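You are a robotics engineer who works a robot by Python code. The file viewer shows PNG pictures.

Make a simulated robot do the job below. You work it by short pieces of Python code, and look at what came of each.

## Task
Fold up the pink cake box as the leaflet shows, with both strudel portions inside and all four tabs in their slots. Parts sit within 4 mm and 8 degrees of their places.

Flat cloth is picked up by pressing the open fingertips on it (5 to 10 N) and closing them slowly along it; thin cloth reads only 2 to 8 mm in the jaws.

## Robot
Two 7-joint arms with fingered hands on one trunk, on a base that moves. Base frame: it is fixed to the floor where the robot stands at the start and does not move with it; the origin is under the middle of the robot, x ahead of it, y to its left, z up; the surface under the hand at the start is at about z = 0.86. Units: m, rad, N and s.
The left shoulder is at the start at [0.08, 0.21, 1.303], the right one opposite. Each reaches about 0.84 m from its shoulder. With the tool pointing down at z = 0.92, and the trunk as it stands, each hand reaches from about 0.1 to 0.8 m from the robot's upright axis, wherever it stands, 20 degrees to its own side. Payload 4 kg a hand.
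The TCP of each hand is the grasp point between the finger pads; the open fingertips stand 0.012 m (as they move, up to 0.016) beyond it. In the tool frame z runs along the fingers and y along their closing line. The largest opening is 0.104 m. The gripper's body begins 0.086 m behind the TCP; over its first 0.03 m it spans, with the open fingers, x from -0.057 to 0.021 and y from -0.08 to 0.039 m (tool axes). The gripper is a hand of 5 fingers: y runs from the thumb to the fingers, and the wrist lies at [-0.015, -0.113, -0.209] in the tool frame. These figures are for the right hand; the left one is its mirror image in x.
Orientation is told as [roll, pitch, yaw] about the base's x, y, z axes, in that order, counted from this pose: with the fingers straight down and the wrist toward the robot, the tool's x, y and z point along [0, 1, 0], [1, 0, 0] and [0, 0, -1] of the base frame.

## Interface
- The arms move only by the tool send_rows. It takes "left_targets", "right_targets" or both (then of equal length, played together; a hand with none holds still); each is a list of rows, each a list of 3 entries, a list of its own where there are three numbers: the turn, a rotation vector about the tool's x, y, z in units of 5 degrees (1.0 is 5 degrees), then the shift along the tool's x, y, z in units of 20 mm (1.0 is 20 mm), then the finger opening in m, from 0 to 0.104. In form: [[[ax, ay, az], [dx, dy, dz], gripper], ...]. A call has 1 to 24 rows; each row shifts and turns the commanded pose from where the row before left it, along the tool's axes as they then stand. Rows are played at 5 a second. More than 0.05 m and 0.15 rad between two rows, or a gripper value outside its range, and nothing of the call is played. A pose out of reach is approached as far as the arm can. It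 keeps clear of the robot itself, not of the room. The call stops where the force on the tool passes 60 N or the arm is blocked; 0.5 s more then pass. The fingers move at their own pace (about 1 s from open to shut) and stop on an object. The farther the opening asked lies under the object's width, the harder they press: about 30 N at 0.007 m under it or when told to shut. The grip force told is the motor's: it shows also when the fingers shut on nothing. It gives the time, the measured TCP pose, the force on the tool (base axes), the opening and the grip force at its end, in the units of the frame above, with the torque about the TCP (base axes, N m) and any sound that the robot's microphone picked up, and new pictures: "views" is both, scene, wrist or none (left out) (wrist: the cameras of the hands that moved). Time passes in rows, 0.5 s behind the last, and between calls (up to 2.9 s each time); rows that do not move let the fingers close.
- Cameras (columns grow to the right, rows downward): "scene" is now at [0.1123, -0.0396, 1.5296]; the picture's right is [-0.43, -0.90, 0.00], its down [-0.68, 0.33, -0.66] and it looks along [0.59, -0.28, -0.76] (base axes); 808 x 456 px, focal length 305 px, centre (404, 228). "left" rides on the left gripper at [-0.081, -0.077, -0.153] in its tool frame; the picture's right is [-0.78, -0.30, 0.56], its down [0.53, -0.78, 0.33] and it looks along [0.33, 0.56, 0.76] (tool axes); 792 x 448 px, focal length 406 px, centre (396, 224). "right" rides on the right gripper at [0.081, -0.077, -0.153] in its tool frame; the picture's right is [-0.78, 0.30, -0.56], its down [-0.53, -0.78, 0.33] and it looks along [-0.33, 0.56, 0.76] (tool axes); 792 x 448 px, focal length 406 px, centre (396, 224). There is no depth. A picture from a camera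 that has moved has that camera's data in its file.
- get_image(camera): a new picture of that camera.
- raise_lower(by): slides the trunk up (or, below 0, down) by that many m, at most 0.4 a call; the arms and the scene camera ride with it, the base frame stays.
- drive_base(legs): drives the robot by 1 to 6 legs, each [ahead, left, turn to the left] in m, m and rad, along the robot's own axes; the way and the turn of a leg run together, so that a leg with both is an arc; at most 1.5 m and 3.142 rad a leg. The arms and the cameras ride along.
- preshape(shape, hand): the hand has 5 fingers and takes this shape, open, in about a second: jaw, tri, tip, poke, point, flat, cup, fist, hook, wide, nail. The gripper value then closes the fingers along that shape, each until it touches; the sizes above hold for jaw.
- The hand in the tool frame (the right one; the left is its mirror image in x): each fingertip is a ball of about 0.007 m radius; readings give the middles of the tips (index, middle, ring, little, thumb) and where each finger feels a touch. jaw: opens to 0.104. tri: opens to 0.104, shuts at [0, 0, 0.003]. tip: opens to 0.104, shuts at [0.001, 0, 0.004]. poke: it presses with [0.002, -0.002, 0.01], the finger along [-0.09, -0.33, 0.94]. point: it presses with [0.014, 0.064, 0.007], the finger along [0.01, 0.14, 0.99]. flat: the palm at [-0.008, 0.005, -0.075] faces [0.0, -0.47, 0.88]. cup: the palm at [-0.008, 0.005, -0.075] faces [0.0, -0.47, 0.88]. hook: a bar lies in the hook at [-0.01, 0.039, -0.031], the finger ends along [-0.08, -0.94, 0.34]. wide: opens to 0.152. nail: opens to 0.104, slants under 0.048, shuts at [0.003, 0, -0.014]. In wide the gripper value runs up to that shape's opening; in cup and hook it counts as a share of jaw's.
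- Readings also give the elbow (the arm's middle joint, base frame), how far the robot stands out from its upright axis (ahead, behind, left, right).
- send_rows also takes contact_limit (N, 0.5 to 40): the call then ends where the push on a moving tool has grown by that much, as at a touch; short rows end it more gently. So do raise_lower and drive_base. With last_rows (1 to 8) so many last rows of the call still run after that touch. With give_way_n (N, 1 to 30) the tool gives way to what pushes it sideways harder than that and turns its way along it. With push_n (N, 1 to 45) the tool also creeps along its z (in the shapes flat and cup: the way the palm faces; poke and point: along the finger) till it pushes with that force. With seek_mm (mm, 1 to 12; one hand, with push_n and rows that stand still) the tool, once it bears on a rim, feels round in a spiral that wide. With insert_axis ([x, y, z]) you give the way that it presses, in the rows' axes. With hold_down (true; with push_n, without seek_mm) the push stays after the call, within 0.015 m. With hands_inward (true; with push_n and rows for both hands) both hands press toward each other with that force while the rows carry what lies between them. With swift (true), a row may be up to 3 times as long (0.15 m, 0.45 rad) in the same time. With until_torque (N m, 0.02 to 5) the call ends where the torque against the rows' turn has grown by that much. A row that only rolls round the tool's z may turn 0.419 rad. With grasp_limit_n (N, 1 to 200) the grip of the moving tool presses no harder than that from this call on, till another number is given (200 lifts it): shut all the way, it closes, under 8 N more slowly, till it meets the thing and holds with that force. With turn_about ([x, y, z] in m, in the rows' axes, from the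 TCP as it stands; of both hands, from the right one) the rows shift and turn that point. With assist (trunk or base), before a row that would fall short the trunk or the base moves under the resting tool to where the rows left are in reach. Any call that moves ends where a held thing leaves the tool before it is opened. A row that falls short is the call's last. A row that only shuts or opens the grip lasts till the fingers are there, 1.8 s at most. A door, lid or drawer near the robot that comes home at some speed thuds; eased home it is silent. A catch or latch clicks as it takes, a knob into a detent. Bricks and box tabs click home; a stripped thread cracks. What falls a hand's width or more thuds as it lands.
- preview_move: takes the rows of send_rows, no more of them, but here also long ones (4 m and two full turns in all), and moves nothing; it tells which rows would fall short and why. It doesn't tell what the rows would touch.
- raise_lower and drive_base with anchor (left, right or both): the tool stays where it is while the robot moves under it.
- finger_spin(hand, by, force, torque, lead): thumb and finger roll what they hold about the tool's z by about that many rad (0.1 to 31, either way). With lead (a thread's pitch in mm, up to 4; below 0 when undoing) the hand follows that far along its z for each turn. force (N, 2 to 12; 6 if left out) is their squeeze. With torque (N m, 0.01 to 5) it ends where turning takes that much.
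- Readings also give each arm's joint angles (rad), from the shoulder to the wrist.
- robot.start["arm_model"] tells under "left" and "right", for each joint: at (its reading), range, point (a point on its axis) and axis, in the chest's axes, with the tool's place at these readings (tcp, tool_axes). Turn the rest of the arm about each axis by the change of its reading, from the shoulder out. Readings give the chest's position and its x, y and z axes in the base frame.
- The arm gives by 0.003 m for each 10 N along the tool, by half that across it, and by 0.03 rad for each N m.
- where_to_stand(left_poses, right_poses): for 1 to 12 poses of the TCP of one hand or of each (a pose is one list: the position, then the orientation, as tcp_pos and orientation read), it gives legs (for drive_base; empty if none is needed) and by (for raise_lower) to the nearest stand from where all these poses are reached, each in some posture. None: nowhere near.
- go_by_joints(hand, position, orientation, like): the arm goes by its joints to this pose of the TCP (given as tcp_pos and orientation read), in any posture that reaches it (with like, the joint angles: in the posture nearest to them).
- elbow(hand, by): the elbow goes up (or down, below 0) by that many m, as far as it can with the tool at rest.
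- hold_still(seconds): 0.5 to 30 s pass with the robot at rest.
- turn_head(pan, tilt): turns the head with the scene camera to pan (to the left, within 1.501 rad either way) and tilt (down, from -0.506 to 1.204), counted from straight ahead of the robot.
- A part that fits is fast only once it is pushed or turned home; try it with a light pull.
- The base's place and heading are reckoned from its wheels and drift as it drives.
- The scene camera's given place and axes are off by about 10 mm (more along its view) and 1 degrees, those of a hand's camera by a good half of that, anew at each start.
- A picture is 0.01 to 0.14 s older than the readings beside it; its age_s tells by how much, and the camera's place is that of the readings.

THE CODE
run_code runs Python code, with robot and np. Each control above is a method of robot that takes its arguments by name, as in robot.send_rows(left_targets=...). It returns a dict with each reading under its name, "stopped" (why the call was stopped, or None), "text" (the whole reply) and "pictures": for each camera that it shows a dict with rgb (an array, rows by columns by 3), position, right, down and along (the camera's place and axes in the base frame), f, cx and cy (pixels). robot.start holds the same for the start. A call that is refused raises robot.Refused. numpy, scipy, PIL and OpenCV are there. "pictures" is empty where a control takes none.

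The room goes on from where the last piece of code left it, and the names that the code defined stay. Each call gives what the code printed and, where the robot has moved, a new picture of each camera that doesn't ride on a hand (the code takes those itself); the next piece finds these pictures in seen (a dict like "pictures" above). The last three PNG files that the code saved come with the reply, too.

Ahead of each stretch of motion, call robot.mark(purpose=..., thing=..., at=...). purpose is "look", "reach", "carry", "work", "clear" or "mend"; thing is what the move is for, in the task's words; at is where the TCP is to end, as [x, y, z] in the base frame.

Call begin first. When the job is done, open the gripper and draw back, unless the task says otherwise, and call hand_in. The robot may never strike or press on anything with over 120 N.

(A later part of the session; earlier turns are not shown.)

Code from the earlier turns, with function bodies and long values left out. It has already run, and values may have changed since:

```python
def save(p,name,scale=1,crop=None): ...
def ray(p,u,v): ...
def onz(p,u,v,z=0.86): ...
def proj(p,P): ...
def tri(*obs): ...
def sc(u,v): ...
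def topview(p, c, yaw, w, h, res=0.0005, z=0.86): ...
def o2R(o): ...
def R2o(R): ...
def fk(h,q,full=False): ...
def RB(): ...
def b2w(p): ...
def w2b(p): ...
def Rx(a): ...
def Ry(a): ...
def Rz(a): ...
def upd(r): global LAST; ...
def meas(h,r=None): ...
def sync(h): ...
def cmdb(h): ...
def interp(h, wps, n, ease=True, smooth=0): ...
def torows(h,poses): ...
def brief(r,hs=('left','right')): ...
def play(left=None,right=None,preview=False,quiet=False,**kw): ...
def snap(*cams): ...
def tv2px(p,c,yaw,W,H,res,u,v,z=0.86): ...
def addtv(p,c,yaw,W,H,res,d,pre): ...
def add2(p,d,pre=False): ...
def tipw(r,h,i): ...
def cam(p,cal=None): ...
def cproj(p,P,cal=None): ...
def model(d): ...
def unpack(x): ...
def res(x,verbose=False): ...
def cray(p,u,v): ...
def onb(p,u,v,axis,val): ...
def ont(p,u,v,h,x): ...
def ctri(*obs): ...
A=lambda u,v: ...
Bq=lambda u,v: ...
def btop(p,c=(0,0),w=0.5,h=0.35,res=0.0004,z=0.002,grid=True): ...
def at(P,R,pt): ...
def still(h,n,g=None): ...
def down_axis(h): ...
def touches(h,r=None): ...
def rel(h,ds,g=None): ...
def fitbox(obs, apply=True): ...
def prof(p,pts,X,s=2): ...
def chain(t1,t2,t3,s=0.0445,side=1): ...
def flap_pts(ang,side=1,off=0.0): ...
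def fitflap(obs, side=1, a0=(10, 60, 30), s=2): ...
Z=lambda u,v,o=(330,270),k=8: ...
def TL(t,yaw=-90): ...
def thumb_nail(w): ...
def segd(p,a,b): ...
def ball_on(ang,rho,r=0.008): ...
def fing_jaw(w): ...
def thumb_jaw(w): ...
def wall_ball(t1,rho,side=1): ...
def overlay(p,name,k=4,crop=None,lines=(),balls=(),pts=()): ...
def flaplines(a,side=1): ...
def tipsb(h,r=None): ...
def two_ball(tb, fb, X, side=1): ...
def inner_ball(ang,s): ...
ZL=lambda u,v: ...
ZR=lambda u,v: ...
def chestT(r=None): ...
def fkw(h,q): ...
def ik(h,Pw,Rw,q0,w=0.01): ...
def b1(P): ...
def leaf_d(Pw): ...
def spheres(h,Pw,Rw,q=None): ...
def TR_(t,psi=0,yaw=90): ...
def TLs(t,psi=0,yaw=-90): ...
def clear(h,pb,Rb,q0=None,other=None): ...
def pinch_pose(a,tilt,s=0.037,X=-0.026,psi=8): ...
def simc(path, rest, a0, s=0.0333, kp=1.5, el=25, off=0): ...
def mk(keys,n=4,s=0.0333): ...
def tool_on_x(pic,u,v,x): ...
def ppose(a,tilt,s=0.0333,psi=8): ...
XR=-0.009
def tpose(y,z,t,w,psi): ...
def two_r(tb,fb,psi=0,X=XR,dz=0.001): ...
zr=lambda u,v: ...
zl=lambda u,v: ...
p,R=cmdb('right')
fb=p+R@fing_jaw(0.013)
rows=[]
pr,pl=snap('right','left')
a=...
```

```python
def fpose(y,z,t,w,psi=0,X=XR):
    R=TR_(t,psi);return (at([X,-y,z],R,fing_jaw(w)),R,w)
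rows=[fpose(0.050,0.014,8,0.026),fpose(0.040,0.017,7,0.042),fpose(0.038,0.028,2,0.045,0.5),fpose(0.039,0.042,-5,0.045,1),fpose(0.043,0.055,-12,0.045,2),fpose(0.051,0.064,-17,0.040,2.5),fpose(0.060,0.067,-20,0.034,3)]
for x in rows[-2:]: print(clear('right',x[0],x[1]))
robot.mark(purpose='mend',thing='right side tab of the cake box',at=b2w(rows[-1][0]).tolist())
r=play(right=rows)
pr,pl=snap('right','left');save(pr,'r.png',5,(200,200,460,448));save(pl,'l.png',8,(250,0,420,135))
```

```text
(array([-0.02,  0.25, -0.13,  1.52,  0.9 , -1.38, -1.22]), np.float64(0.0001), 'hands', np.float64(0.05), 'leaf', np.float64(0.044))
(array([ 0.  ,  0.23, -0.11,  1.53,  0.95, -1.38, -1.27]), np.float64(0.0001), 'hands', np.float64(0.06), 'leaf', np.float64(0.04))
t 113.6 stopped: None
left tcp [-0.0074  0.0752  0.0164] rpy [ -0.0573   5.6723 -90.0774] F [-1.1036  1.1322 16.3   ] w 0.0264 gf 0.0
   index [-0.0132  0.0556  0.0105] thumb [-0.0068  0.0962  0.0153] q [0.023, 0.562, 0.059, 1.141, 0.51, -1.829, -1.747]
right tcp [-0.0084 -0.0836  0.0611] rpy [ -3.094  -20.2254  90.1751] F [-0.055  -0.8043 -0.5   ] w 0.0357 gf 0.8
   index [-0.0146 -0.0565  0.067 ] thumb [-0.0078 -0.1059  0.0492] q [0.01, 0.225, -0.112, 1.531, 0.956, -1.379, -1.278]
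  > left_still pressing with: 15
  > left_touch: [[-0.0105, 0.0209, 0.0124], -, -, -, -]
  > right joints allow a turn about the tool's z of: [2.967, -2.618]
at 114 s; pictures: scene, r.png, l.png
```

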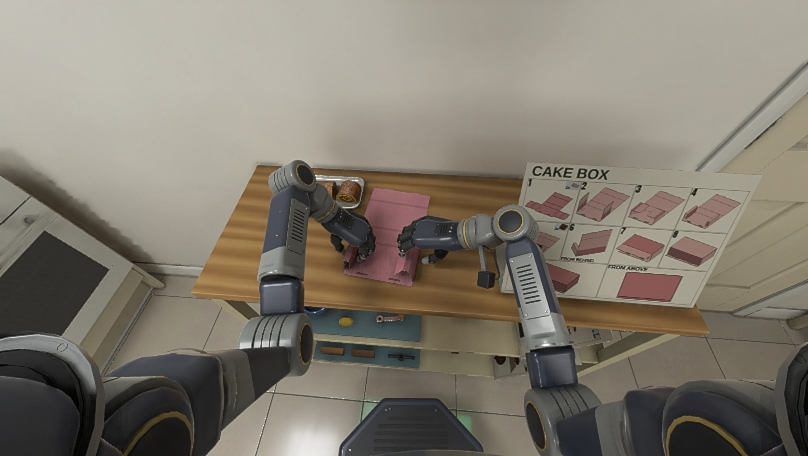

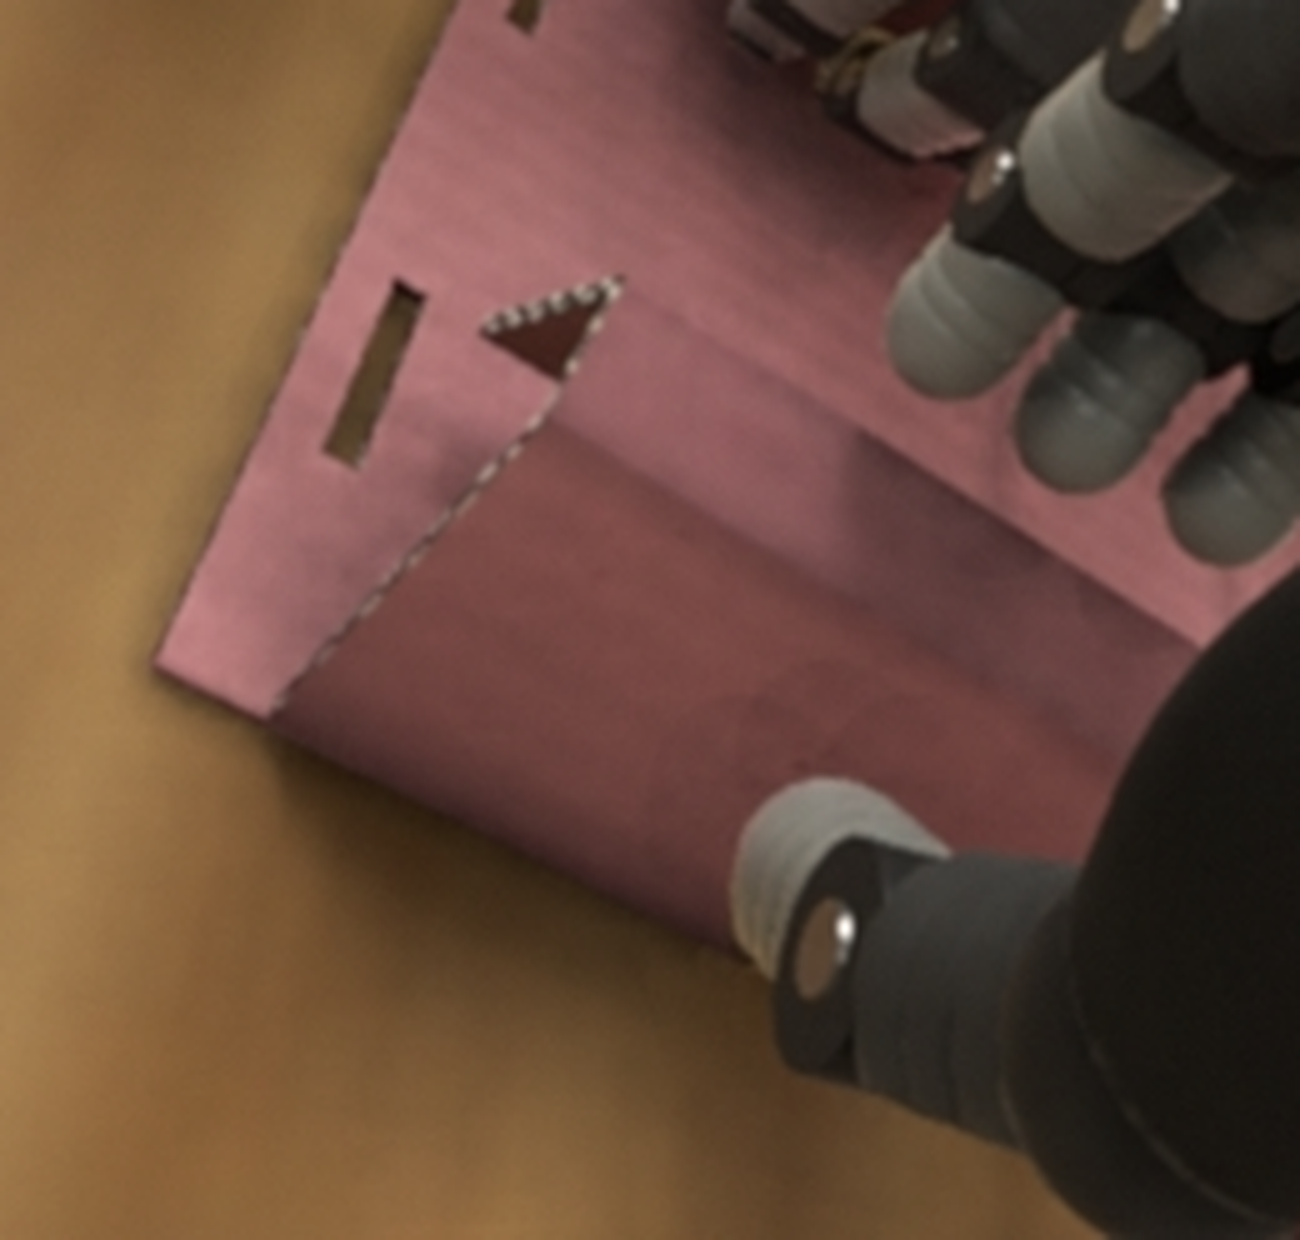

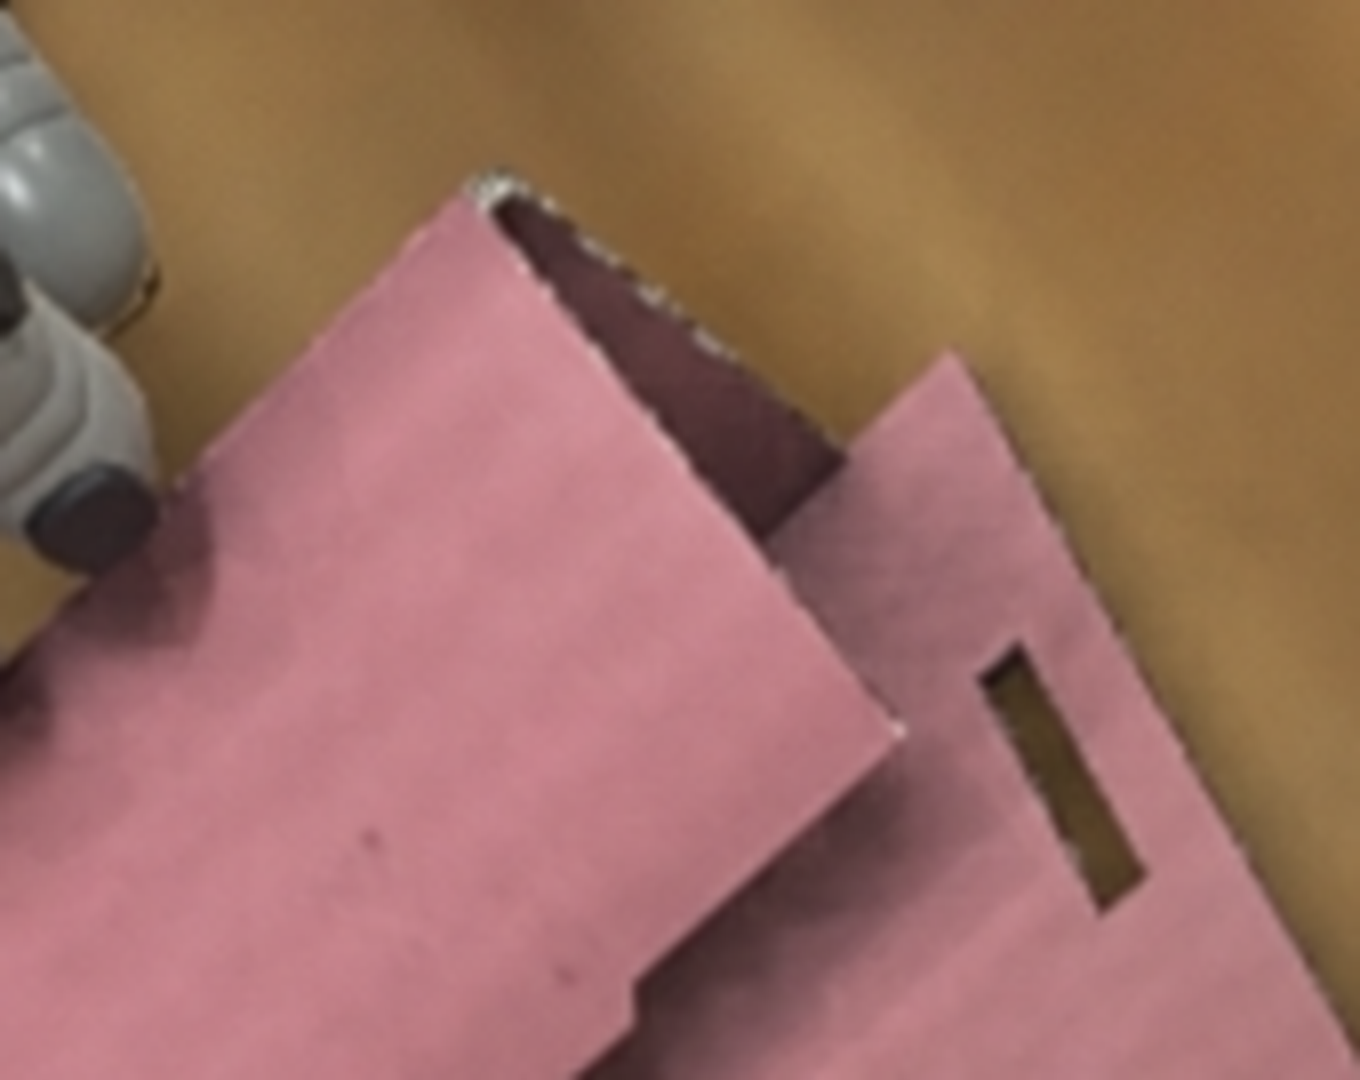

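```python
zr=lambda u,v:Z(u,v,(200,200),5); zl=lambda u,v:Z(u,v,(250,0),8)
a=fitflap([(pr,[('FR',*zr(152,660)),('RRF',*zr(268,715)),('SFR',*zr(375,375)),('c2f',*zr(545,412)),('c3f',*zr(620,280)),('ef',*zr(482,326))]),
           (pl,[('FR',*zl(950,346)),('RRF',*zl(848,455)),('SFR',*zl(1062,778)),('c2f',*zl(510,178)),('c3f',*zl(475,190)),('ef',*zl(903,730))])],-1,(100,40,100))
print(chain(*a,s=0.0465,side=-1)[-1]);print(tipsb('right'))
for t1 in (90,94,98,102):
    print(t1,[(t2,chain(t1,t2,a[2],s=0.0465)[-1].round(4).tolist()) for t2 in (50,55,60,65,70,75,80)])
```

```text
angles [103.1  38.9  96.6] +- [0.6 1.9 1.7] cost 17.0 shifts [array([-0.0027, -0.0001,  0.0012]), array([ 0.0016, -0.    ,  0.0014])]
[[-0.084, 0.001], [-0.0739, 0.0443], [-0.0623, 0.0534], [-0.0391, 0.0154]]
[-0.0381  0.0137]
[array([-0.0146, -0.0565,  0.067 ]), array([ 0.0028, -0.0593,  0.0666]), array([ 0.0199, -0.0605,  0.0712]), array([ 0.0324, -0.064 ,  0.0834]), array([-0.0078, -0.1059,  0.0492])]
90 [(50, [0.0472, 0.0161]), (55, [0.0499, 0.013]), (60, [0.0528, 0.0102]), (65, [0.056, 0.0076]), (70, [0.0594, 0.0053]), (75, [0.063, 0.0033]), (80, [0.0668, 0.0016])]
94 [(50, [0.0462, 0.0135]), (55, [0.0491, 0.0106]), (60, [0.0523, 0.008]), (65, [0.0556, 0.0056]), (70, [0.0592, 0.0036]), (75, [0.0629, 0.0018]), (80, [0.0668, 0.0004])]
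98 [(50, [0.0454, 0.0108]), (55, [0.0485, 0.0081]), (60, [0.0519, 0.0057]), (65, [0.0554, 0.0036]), (70, [0.0591, 0.0018]), (75, [0.0629, 0.0004]), (80, [0.0669, -0.0008])]
102 [(50, [0.0448, 0.0081]), (55, [0.0481, 0.0057]), (60, [0.0516, 0.0035]), (65, [0.0553, 0.0016]), (70, [0.0591, 0.0001]), (75, [0.063, -0.0011]), (80, [0.067, -0.002])]
at 114 s; pictures: none, as the robot has not moved
```

```python
rows=[fpose(y,z,-20,0.034,3-min(i,2)) for i,(y,z) in enumerate([(0.0595,0.0635),(0.061,0.0612),(0.0633,0.0594),(0.0652,0.058),(0.0666,0.0567),(0.0674,0.0550),(0.0677,0.0535)])]
robot.mark(purpose='work',thing='right side tab of the cake box',at=b2w(rows[-1][0]).tolist())
r=play(right=rows,contact_limit=11)
print(touches('right'))
pr,pl=snap('right','left');save(pr,'r.png',5,(200,200,460,448));save(pl,'l.png',8,(250,0,420,135))
```

```text
t 115.5 stopped: None
left tcp [-0.0076  0.0753  0.016 ] rpy [ -0.0573   5.6723 -90.0774] F [ 0.5922  0.8422 14.4   ] w 0.0271 gf 0.0
   index [-0.0135  0.0557  0.0101] thumb [-0.007   0.0963  0.0149] q [0.023, 0.56, 0.059, 1.14, 0.51, -1.829, -1.749]
right tcp [-0.0088 -0.0915  0.0488] rpy [ -0.974  -20.5119  90.0605] F [-0.3343  1.838   4.    ] w 0.0351 gf 0.0
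   index [-0.0153 -0.0669  0.0533] thumb [-0.0084 -0.1137  0.0367] q [0.028, 0.227, -0.099, 1.484, 0.983, -1.401, -1.312]
  > left_still pressing with: 15
  > left_touch: [[-0.0101, 0.0215, 0.0119], -, -, -, -]
  > right_touch: [[0.0057, 0.0211, 0.0074], [-0.0105, 0.0212, 0.0081], -, -, -]
  > right joints allow a turn about the tool's z of: [2.967, -2.443]
([[0.0057, 0.0211, 0.0074], [-0.0105, 0.0212, 0.0081], None, None, None], [array([-0.0144, -0.0691,  0.0492]), array([ 0.0018, -0.0688,  0.0488]), None, None, None])
at 116 s; pictures: scene, r.png, l.png
```

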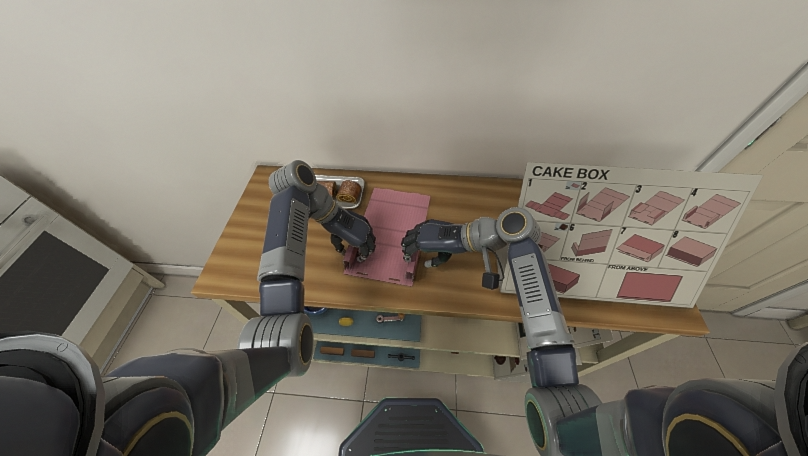

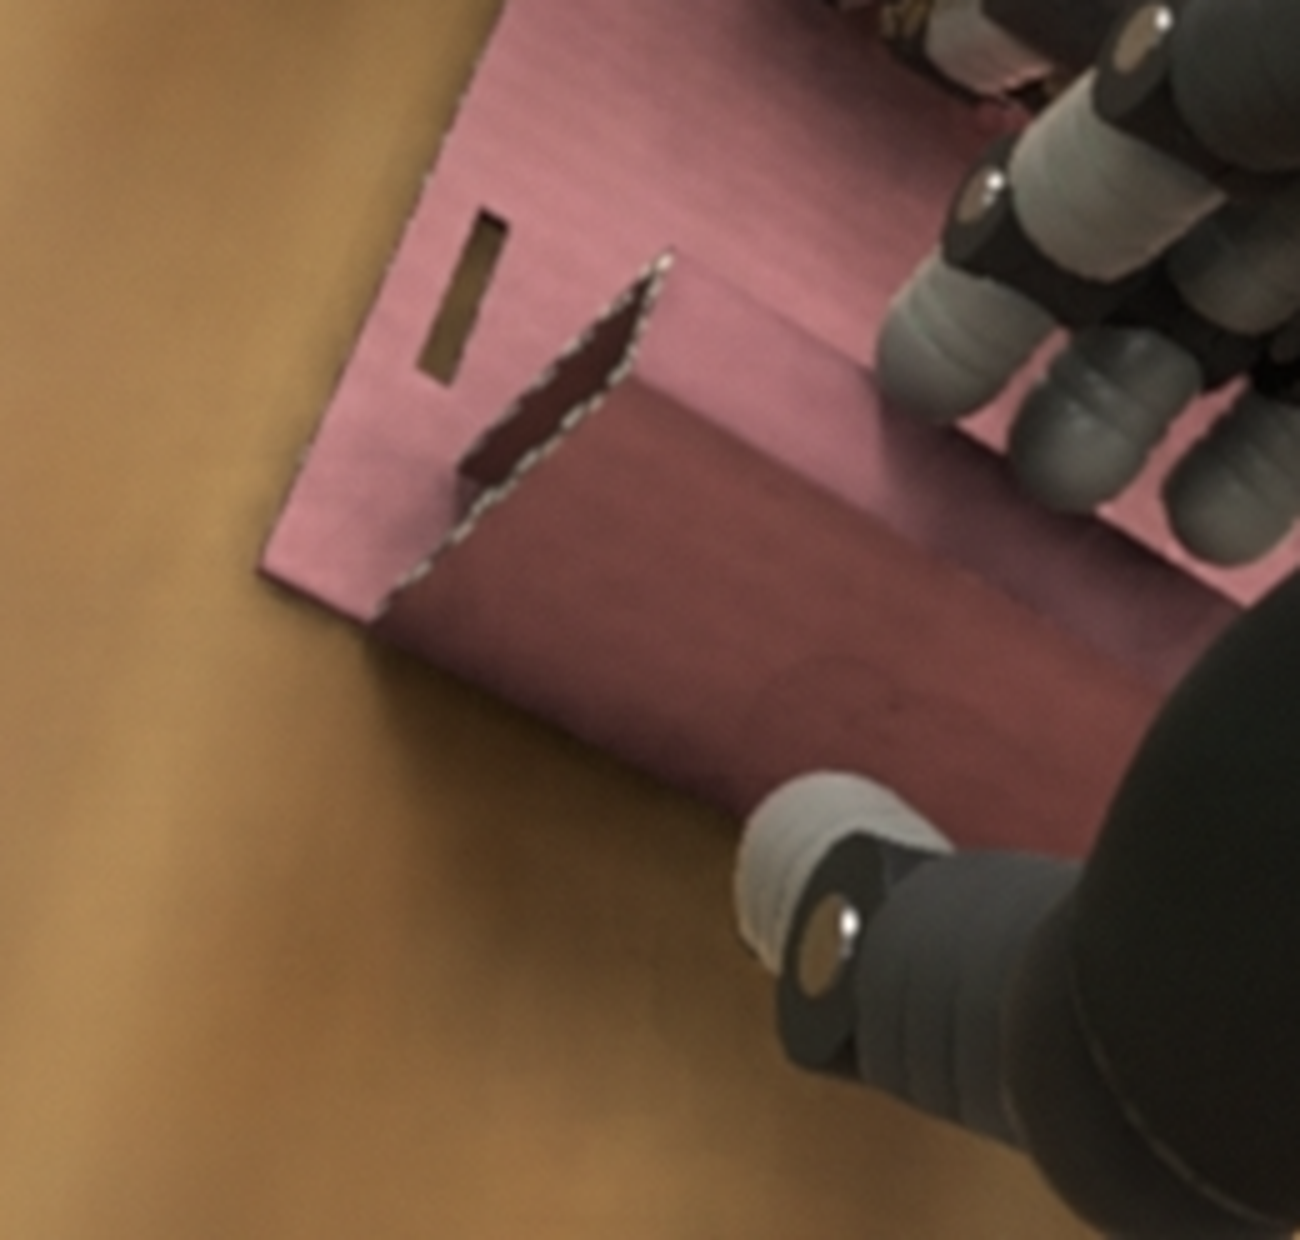

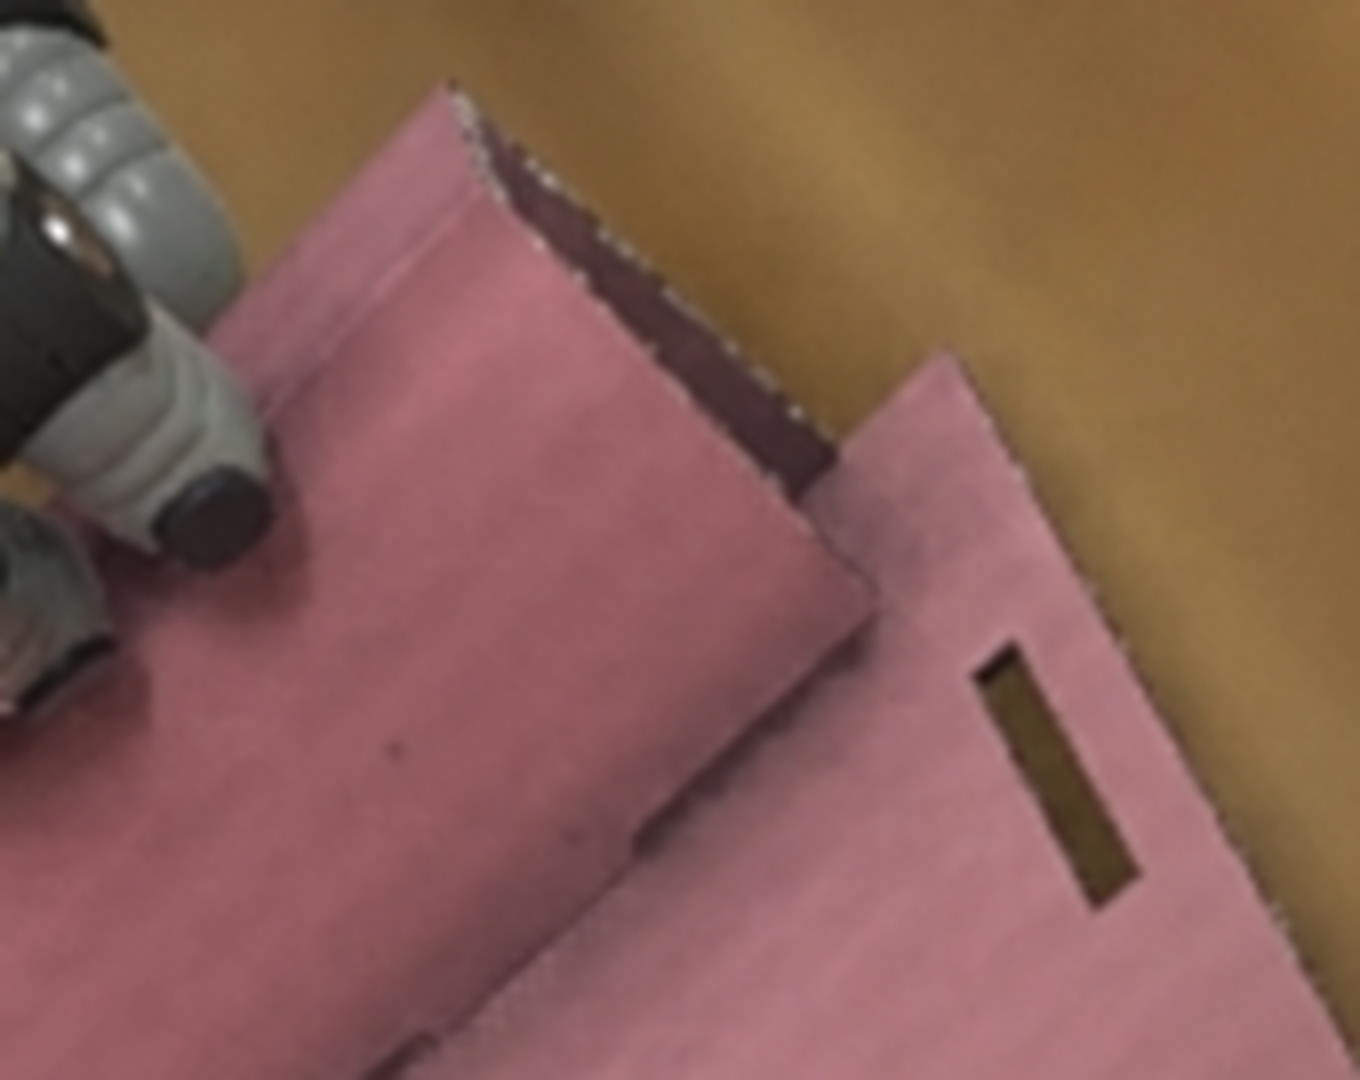

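```python
a=fitflap([(pr,[('FR',*zr(256,568)),('RRF',*zr(368,620)),('SFR',*zr(463,297)),('c2f',*zr(627,368)),('c3f',*zr(668,255)),('ef',*zr(458,463))]),
           (pl,[('FR',*zl(946,343)),('RRF',*zl(840,452)),('SFR',*zl(1057,776)),('c2f',*zl(455,90)),('c3f',*zl(492,180)),('ef',*zl(880,598))])],-1,(92,75,97))
print(chain(*a,s=0.0465,side=-1)[-1]);print(tipsb('right'))
```

```text
angles [91.6 77.4 95.1] +- [0.6 1.4 1.4] cost 17.3 shifts [array([-0.0019,  0.0004,  0.0011]), array([0.0014, 0.0011, 0.0022])]
[[-0.084, 0.001], [-0.0827, 0.0455], [-0.0683, 0.0483], [-0.0637, 0.004]]
[-0.0635  0.002 ]
[array([-0.0153, -0.0669,  0.0533]), array([ 0.0023, -0.067 ,  0.0541]), array([ 0.0196, -0.0681,  0.058 ]), array([ 0.0326, -0.0715,  0.0698]), array([-0.0084, -0.1137,  0.0367])]
at 116 s; pictures: none, as the robot has not moved
```

```python
rows=rel('right',[(0,-0.0014,0.0003),(0,-0.0014,0.0001),(0,-0.0013,-0.0002),(0,-0.0011,-0.0004),(0,-0.0004,-0.0009),(0,0,-0.0009)])
r=play(right=rows,contact_limit=9)
print(touches('right'))
pr,pl=snap('right','left');save(pr,'r.png',5,(200,200,460,448));save(pl,'l.png',8,(250,0,420,135))
```

```text
t 117.5 stopped: None
left tcp [-0.0075  0.0749  0.0167] rpy [  0.0573   5.6723 -90.0774] F [-0.5286  0.6329 16.2   ] w 0.0255 gf 0.1
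   index [-0.0133  0.0553  0.0108] thumb [-0.0068  0.096   0.0156] q [0.023, 0.562, 0.059, 1.14, 0.511, -1.829, -1.747]
right tcp [-0.0078 -0.0967  0.0492] rpy [ -1.0313 -20.6265  90.0605] F [-0.6622  0.6793  4.4   ] w 0.0343 gf 0.0
   index [-0.0138 -0.073   0.0537] thumb [-0.0075 -0.1189  0.0371] q [0.038, 0.222, -0.094, 1.484, 0.986, -1.412, -1.328]
  > left_still pressing with: 15
  > left_touch: [[-0.0097, 0.0208, 0.0115], -, -, -, -]
  > right_touch: [[0.0056, 0.0186, 0.0067], [-0.0112, 0.0195, 0.0067], -, -, -]
  > right joints allow a turn about the tool's z of: [2.967, -2.443]
([[0.0056, 0.0186, 0.0067], [-0.0112, 0.0195, 0.0067], None, None, None], [array([-0.0133, -0.0769,  0.0494]), array([ 0.0035, -0.0761,  0.05  ]), None, None, None])
at 118 s; pictures: scene, r.png, l.png
```

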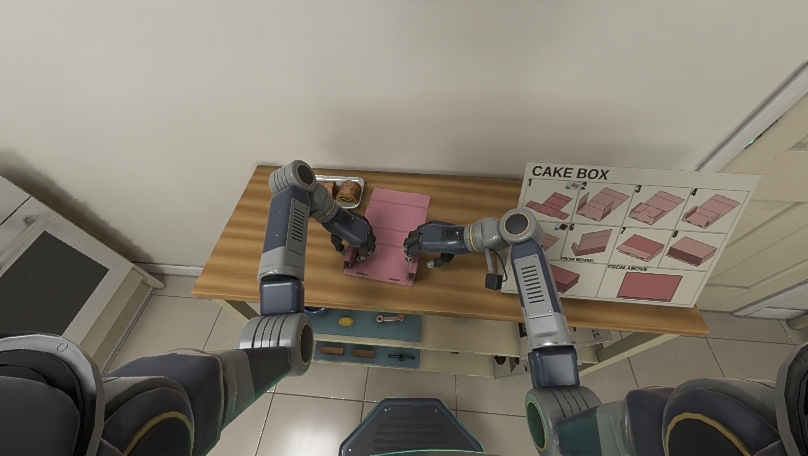

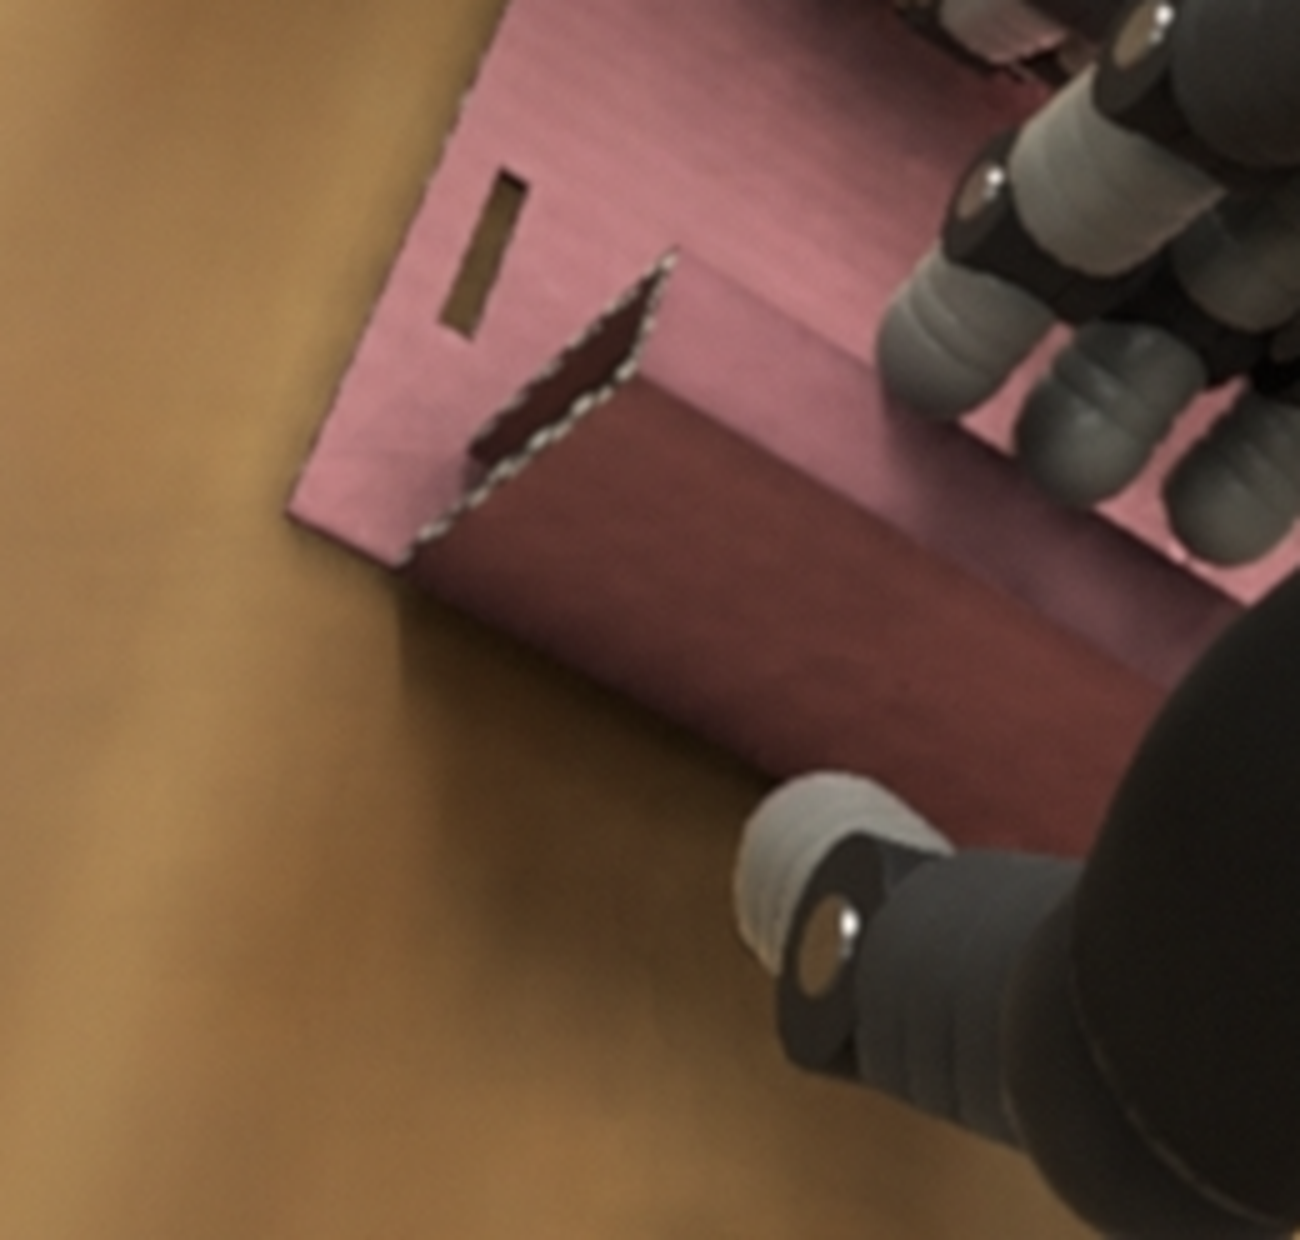

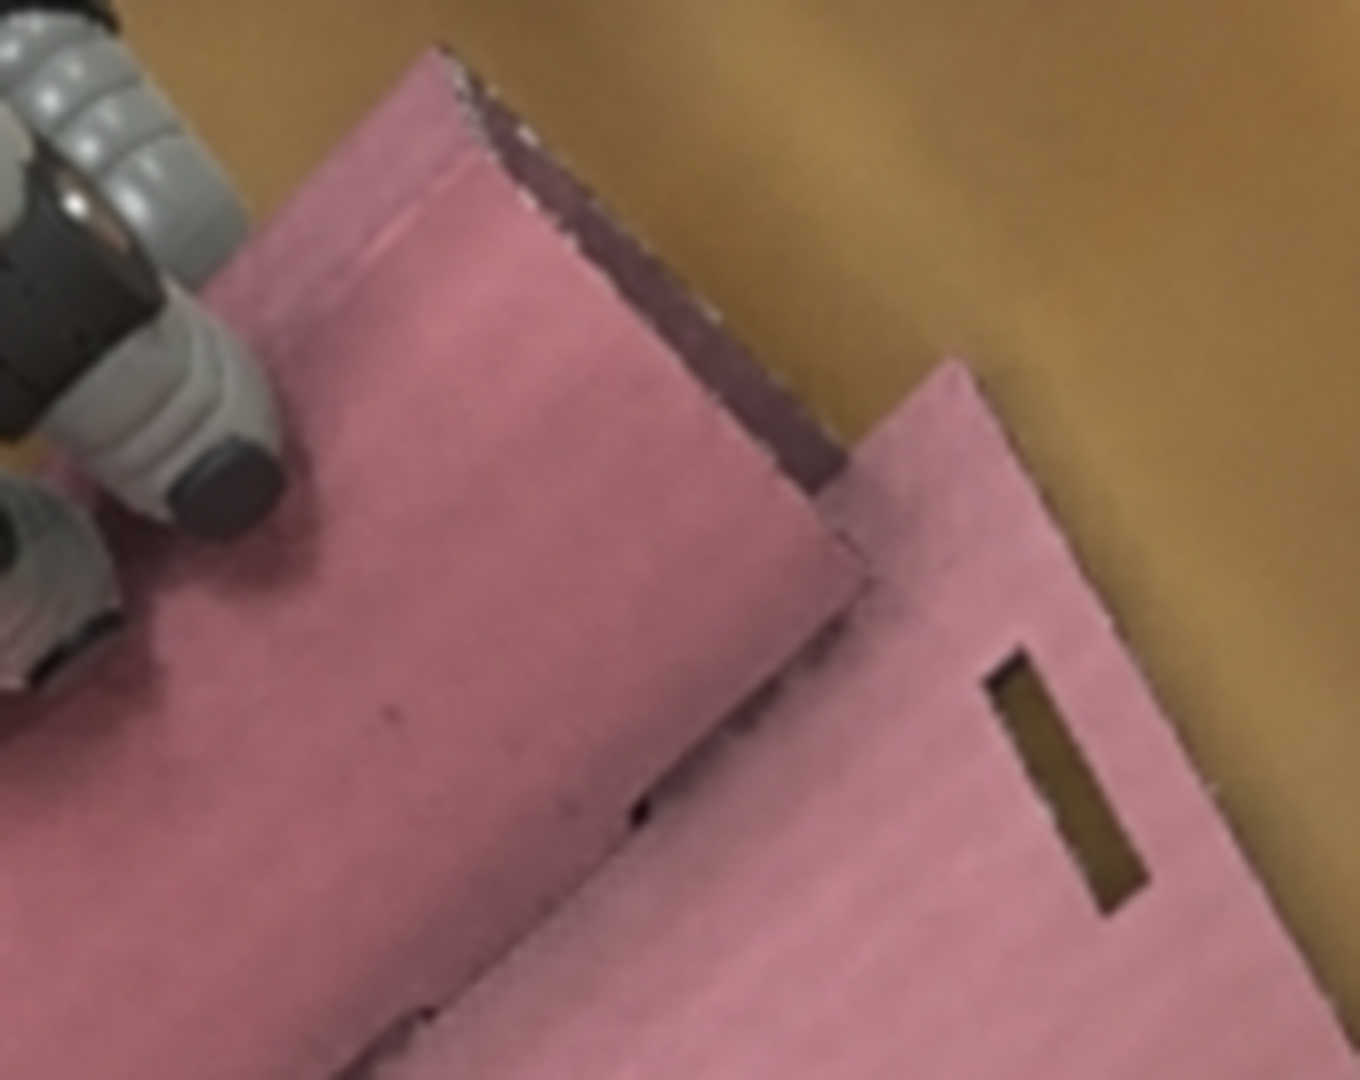

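```python
a=fitflap([(pr,[('FR',*zr(285,511)),('RRF',*zr(400,565)),('SFR',*zr(485,254)),('c2f',*zr(632,370)),('c3f',*zr(672,255)),('ef',*zr(470,447))]),
           (pl,[('FR',*zl(955,353)),('RRF',*zl(850,460)),('SFR',*zl(1065,782)),('c2f',*zl(445,50)),('c3f',*zl(482,135)),('ef',*zl(872,568))])],-1,(86,82,95))
print(chain(*a,s=0.0465,side=-1)[-1]);print(cmdb('right')[0],meas('right')[0])
save(pl,'l.png',16,(285,85,345,135))
```

```text
angles [82.9 86.4 92.1] +- [0.6 1.3 1.4] cost 18.2 shifts [array([-0.0015, -0.0001, -0.    ]), array([0.0015, 0.0009, 0.0021])]
[[-0.084, 0.001], [-0.0895, 0.0452], [-0.0751, 0.0479], [-0.0684, 0.0039]]
[-0.0681  0.0019]
[-0.0091 -0.0972  0.047 ] [-0.0078 -0.0967  0.0492]
at 118 s; pictures: l.png
```

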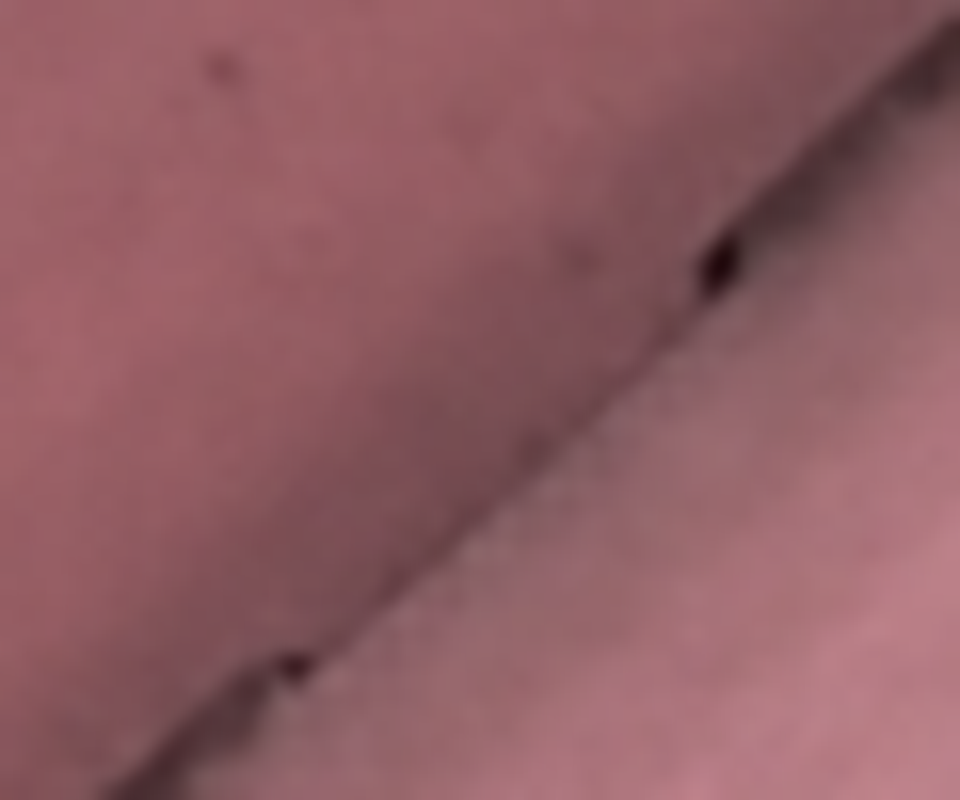

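```python
rows=rel('right',[(0,-0.0012,0.0005),(0,-0.0010,0.0),(0,-0.0002,-0.001),(0,0.0002,-0.0012),(0,0.0008,-0.0012)])
r=play(right=rows,contact_limit=7)
print(touches('right'))
pr,pl=snap('right','left');save(pr,'r.png',5,(200,200,460,448));save(pl,'l.png',8,(250,0,420,135))
```

```text
t 119.0 stopped: None
left tcp [-0.0075  0.075   0.0162] rpy [ -0.0573   5.6723 -90.0774] F [-0.5636  1.3937 15.5   ] w 0.0268 gf 0.1
   index [-0.0133  0.0554  0.0103] thumb [-0.0069  0.0961  0.0151] q [0.023, 0.562, 0.059, 1.14, 0.51, -1.829, -1.747]
right tcp [-0.0082 -0.0985  0.045 ] rpy [ -0.9167 -20.2827  90.0032] F [1.0422 1.0601 0.9   ] w 0.0344 gf 0.2
   index [-0.0148 -0.0751  0.0488] thumb [-0.0078 -0.1208  0.033 ] q [0.04, 0.22, -0.093, 1.475, 0.983, -1.41, -1.337]
  > left_still pressing with: 15
  > left_touch: [[-0.0101, 0.0206, 0.0119], -, -, -, -]
  > right_touch: [[0.0056, 0.0168, 0.0044], -, -, -, -]
  > right joints allow a turn about the tool's z of: [2.967, -2.443]
([[0.0056, 0.0168, 0.0044], None, None, None, None], [array([-0.0137, -0.0812,  0.0466]), None, None, None, None])
at 119 s; pictures: scene, r.png, l.png
```

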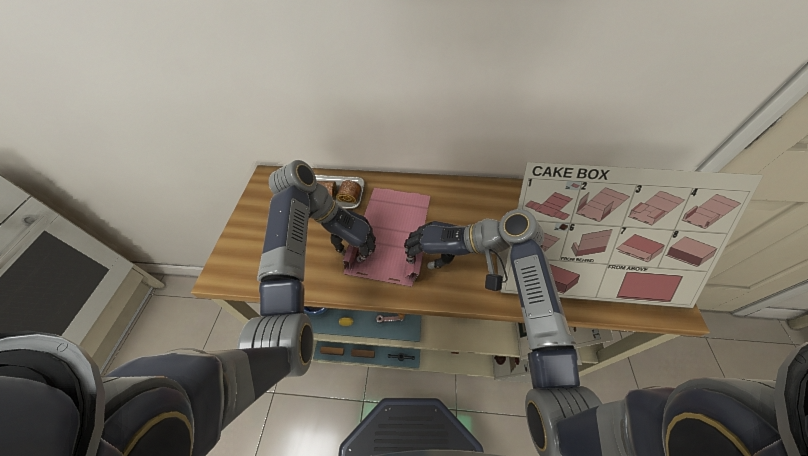

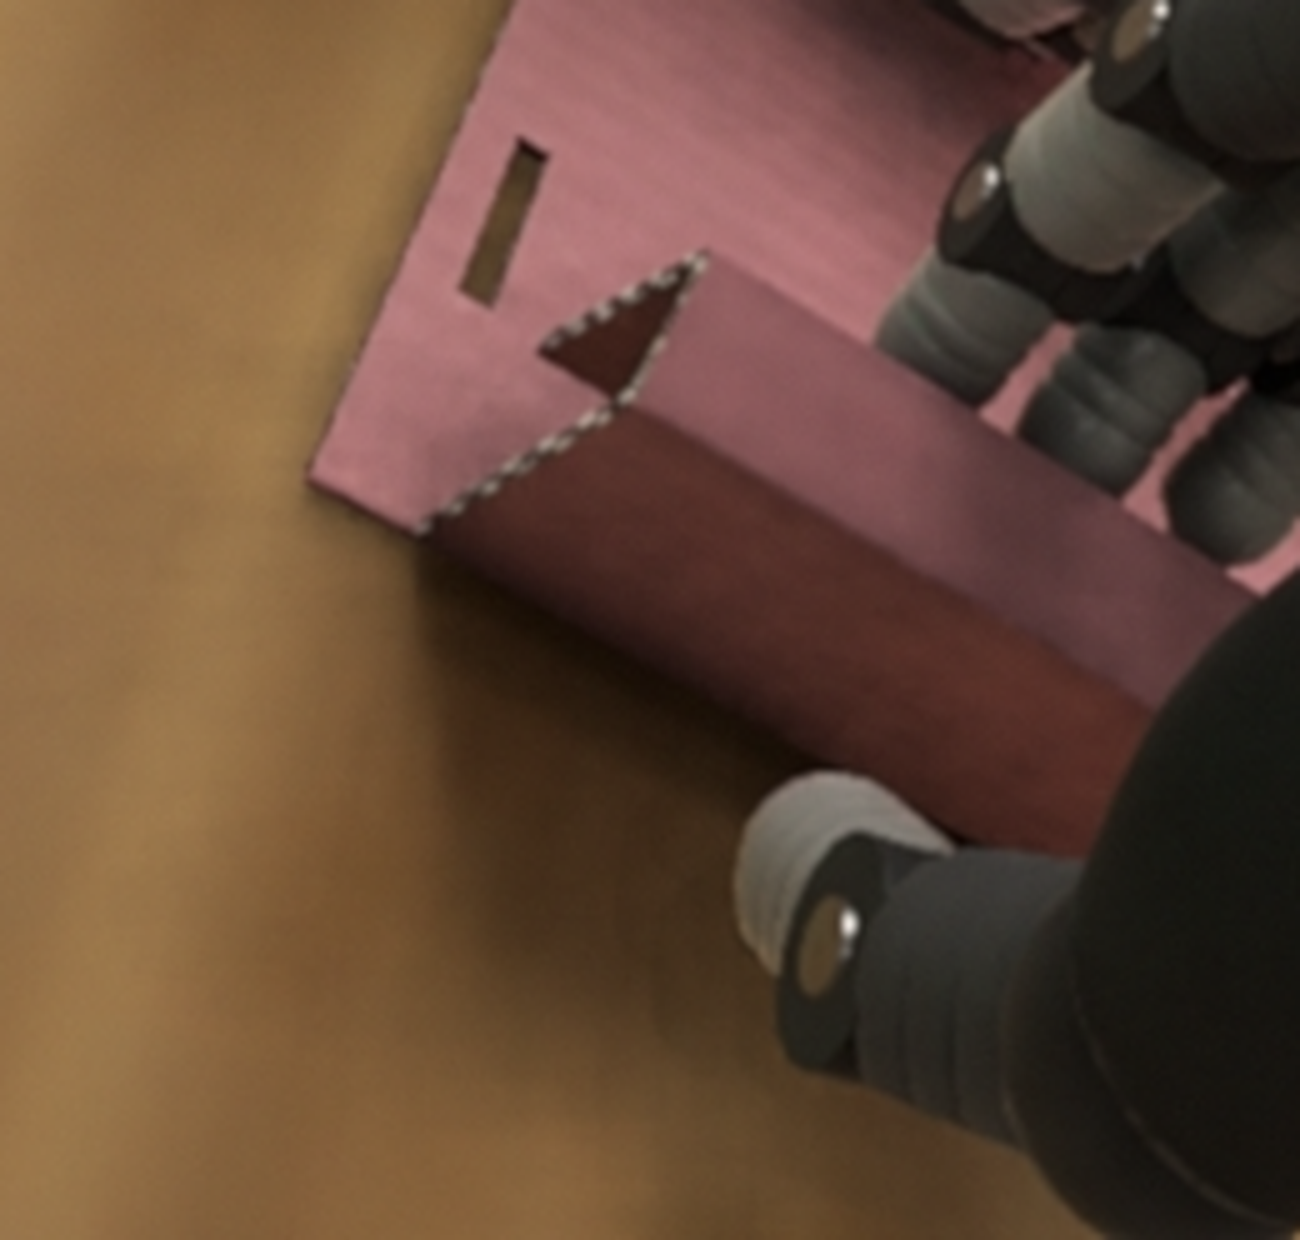

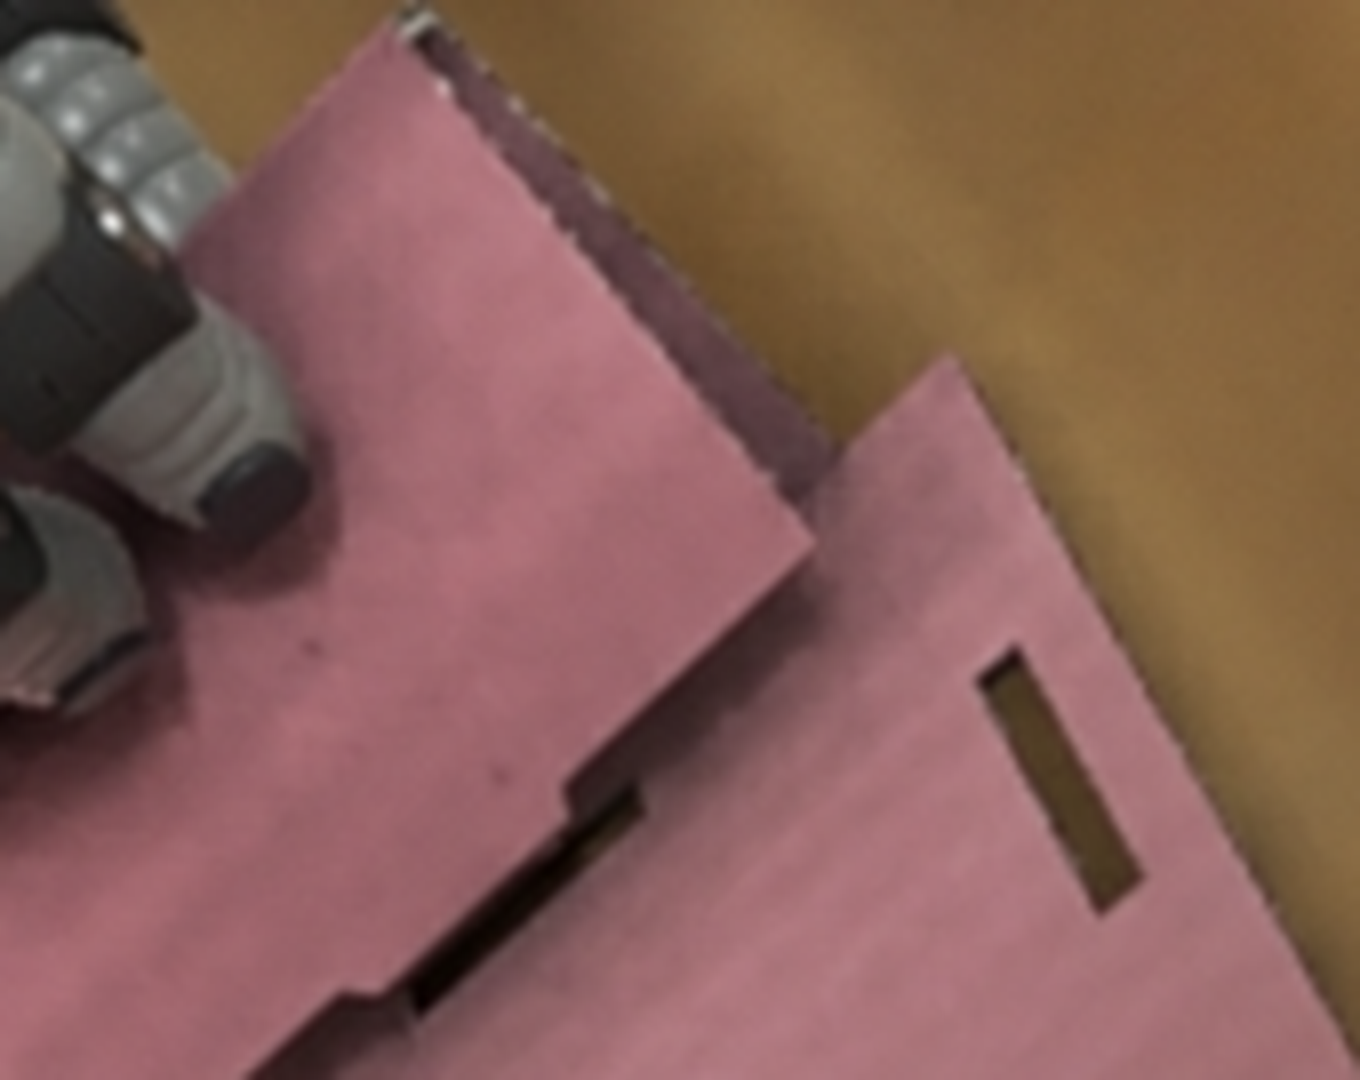

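```python
a=fitflap([(pr,[('FR',*zr(305,475)),('RRF',*zr(420,530)),('SFR',*zr(504,222)),('c2f',*zr(627,395)),('c3f',*zr(703,258)),('ef',*zr(538,347))]),
           (pl,[('FR',*zl(950,350)),('RRF',*zl(843,455)),('SFR',*zl(1060,780)),('c2f',*zl(420,10)),('c3f',*zl(402,22)),('ef',*zl(818,540))])],-1,(78,70,98))
print(chain(*a,s=0.0465,side=-1)[-1]);print(cmdb('right')[0],meas('right')[0],tipsb('right'))
```

```text
angles [74.2 71.9 97.9] +- [0.6 1.4 1.4] cost 20.0 shifts [array([-0.0031,  0.0005, -0.0009]), array([0.0014, 0.0012, 0.0022])]
[[-0.084, 0.001], [-0.0961, 0.0438], [-0.0839, 0.052], [-0.0644, 0.012]]
[-0.0635  0.0102]
[-0.0091 -0.0986  0.0441] [-0.0082 -0.0985  0.045 ] [array([-0.0148, -0.0751,  0.0488]), array([ 0.0029, -0.075 ,  0.0486]), array([ 0.0202, -0.0751,  0.0541]), array([ 0.0332, -0.0785,  0.0659]), array([-0.0078, -0.1208,  0.033 ])]
at 119 s; pictures: none, as the robot has not moved
```

```python
rows=[fpose(0.0715,0.053,-21,0.034,1.5),fpose(0.068,0.060,-23,0.034,2),fpose(0.068,0.0655,-25,0.034,3)]
x=fpose(0.080,0.053,-25,0.034,3);print(clear('right',x[0],x[1]))
robot.mark(purpose='mend',thing='right side tab of the cake box',at=b2w(rows[-1][0]).tolist())
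r=play(right=rows)
pr,pl=snap('right','left');save(pr,'r.png',5,(200,200,460,448));save(pl,'l.png',8,(250,0,420,135))
```

```text
(array([ 0.07,  0.18, -0.06,  1.47,  1.07, -1.39, -1.43]), np.float64(0.0), 'hands', np.float64(0.079), 'leaf', np.float64(0.023))
t 120.4 stopped: None
left tcp [-0.0071  0.0751  0.0163] rpy [ -0.0573   5.6723 -90.0774] F [-0.2064  1.3444 13.6   ] w 0.0267 gf 0.1
   index [-0.0129  0.0555  0.0104] thumb [-0.0065  0.0961  0.0152] q [0.023, 0.562, 0.059, 1.141, 0.51, -1.829, -1.747]
right tcp [-0.0071 -0.0912  0.0593] rpy [ -2.9794 -25.2101  90.4043] F [-0.2614  0.54    0.3   ] w 0.0332 gf 0.1
   index [-0.0138 -0.0682  0.0649] thumb [-0.0065 -0.1124  0.0455] q [0.042, 0.194, -0.079, 1.499, 1.059, -1.381, -1.381]
  > left_still pressing with: 15
  > left_touch: [[-0.0107, 0.0209, 0.0122], -, -, -, -]
  > right joints allow a turn about the tool's z of: [2.967, -2.443]
at 120 s; pictures: scene, r.png, l.png
```

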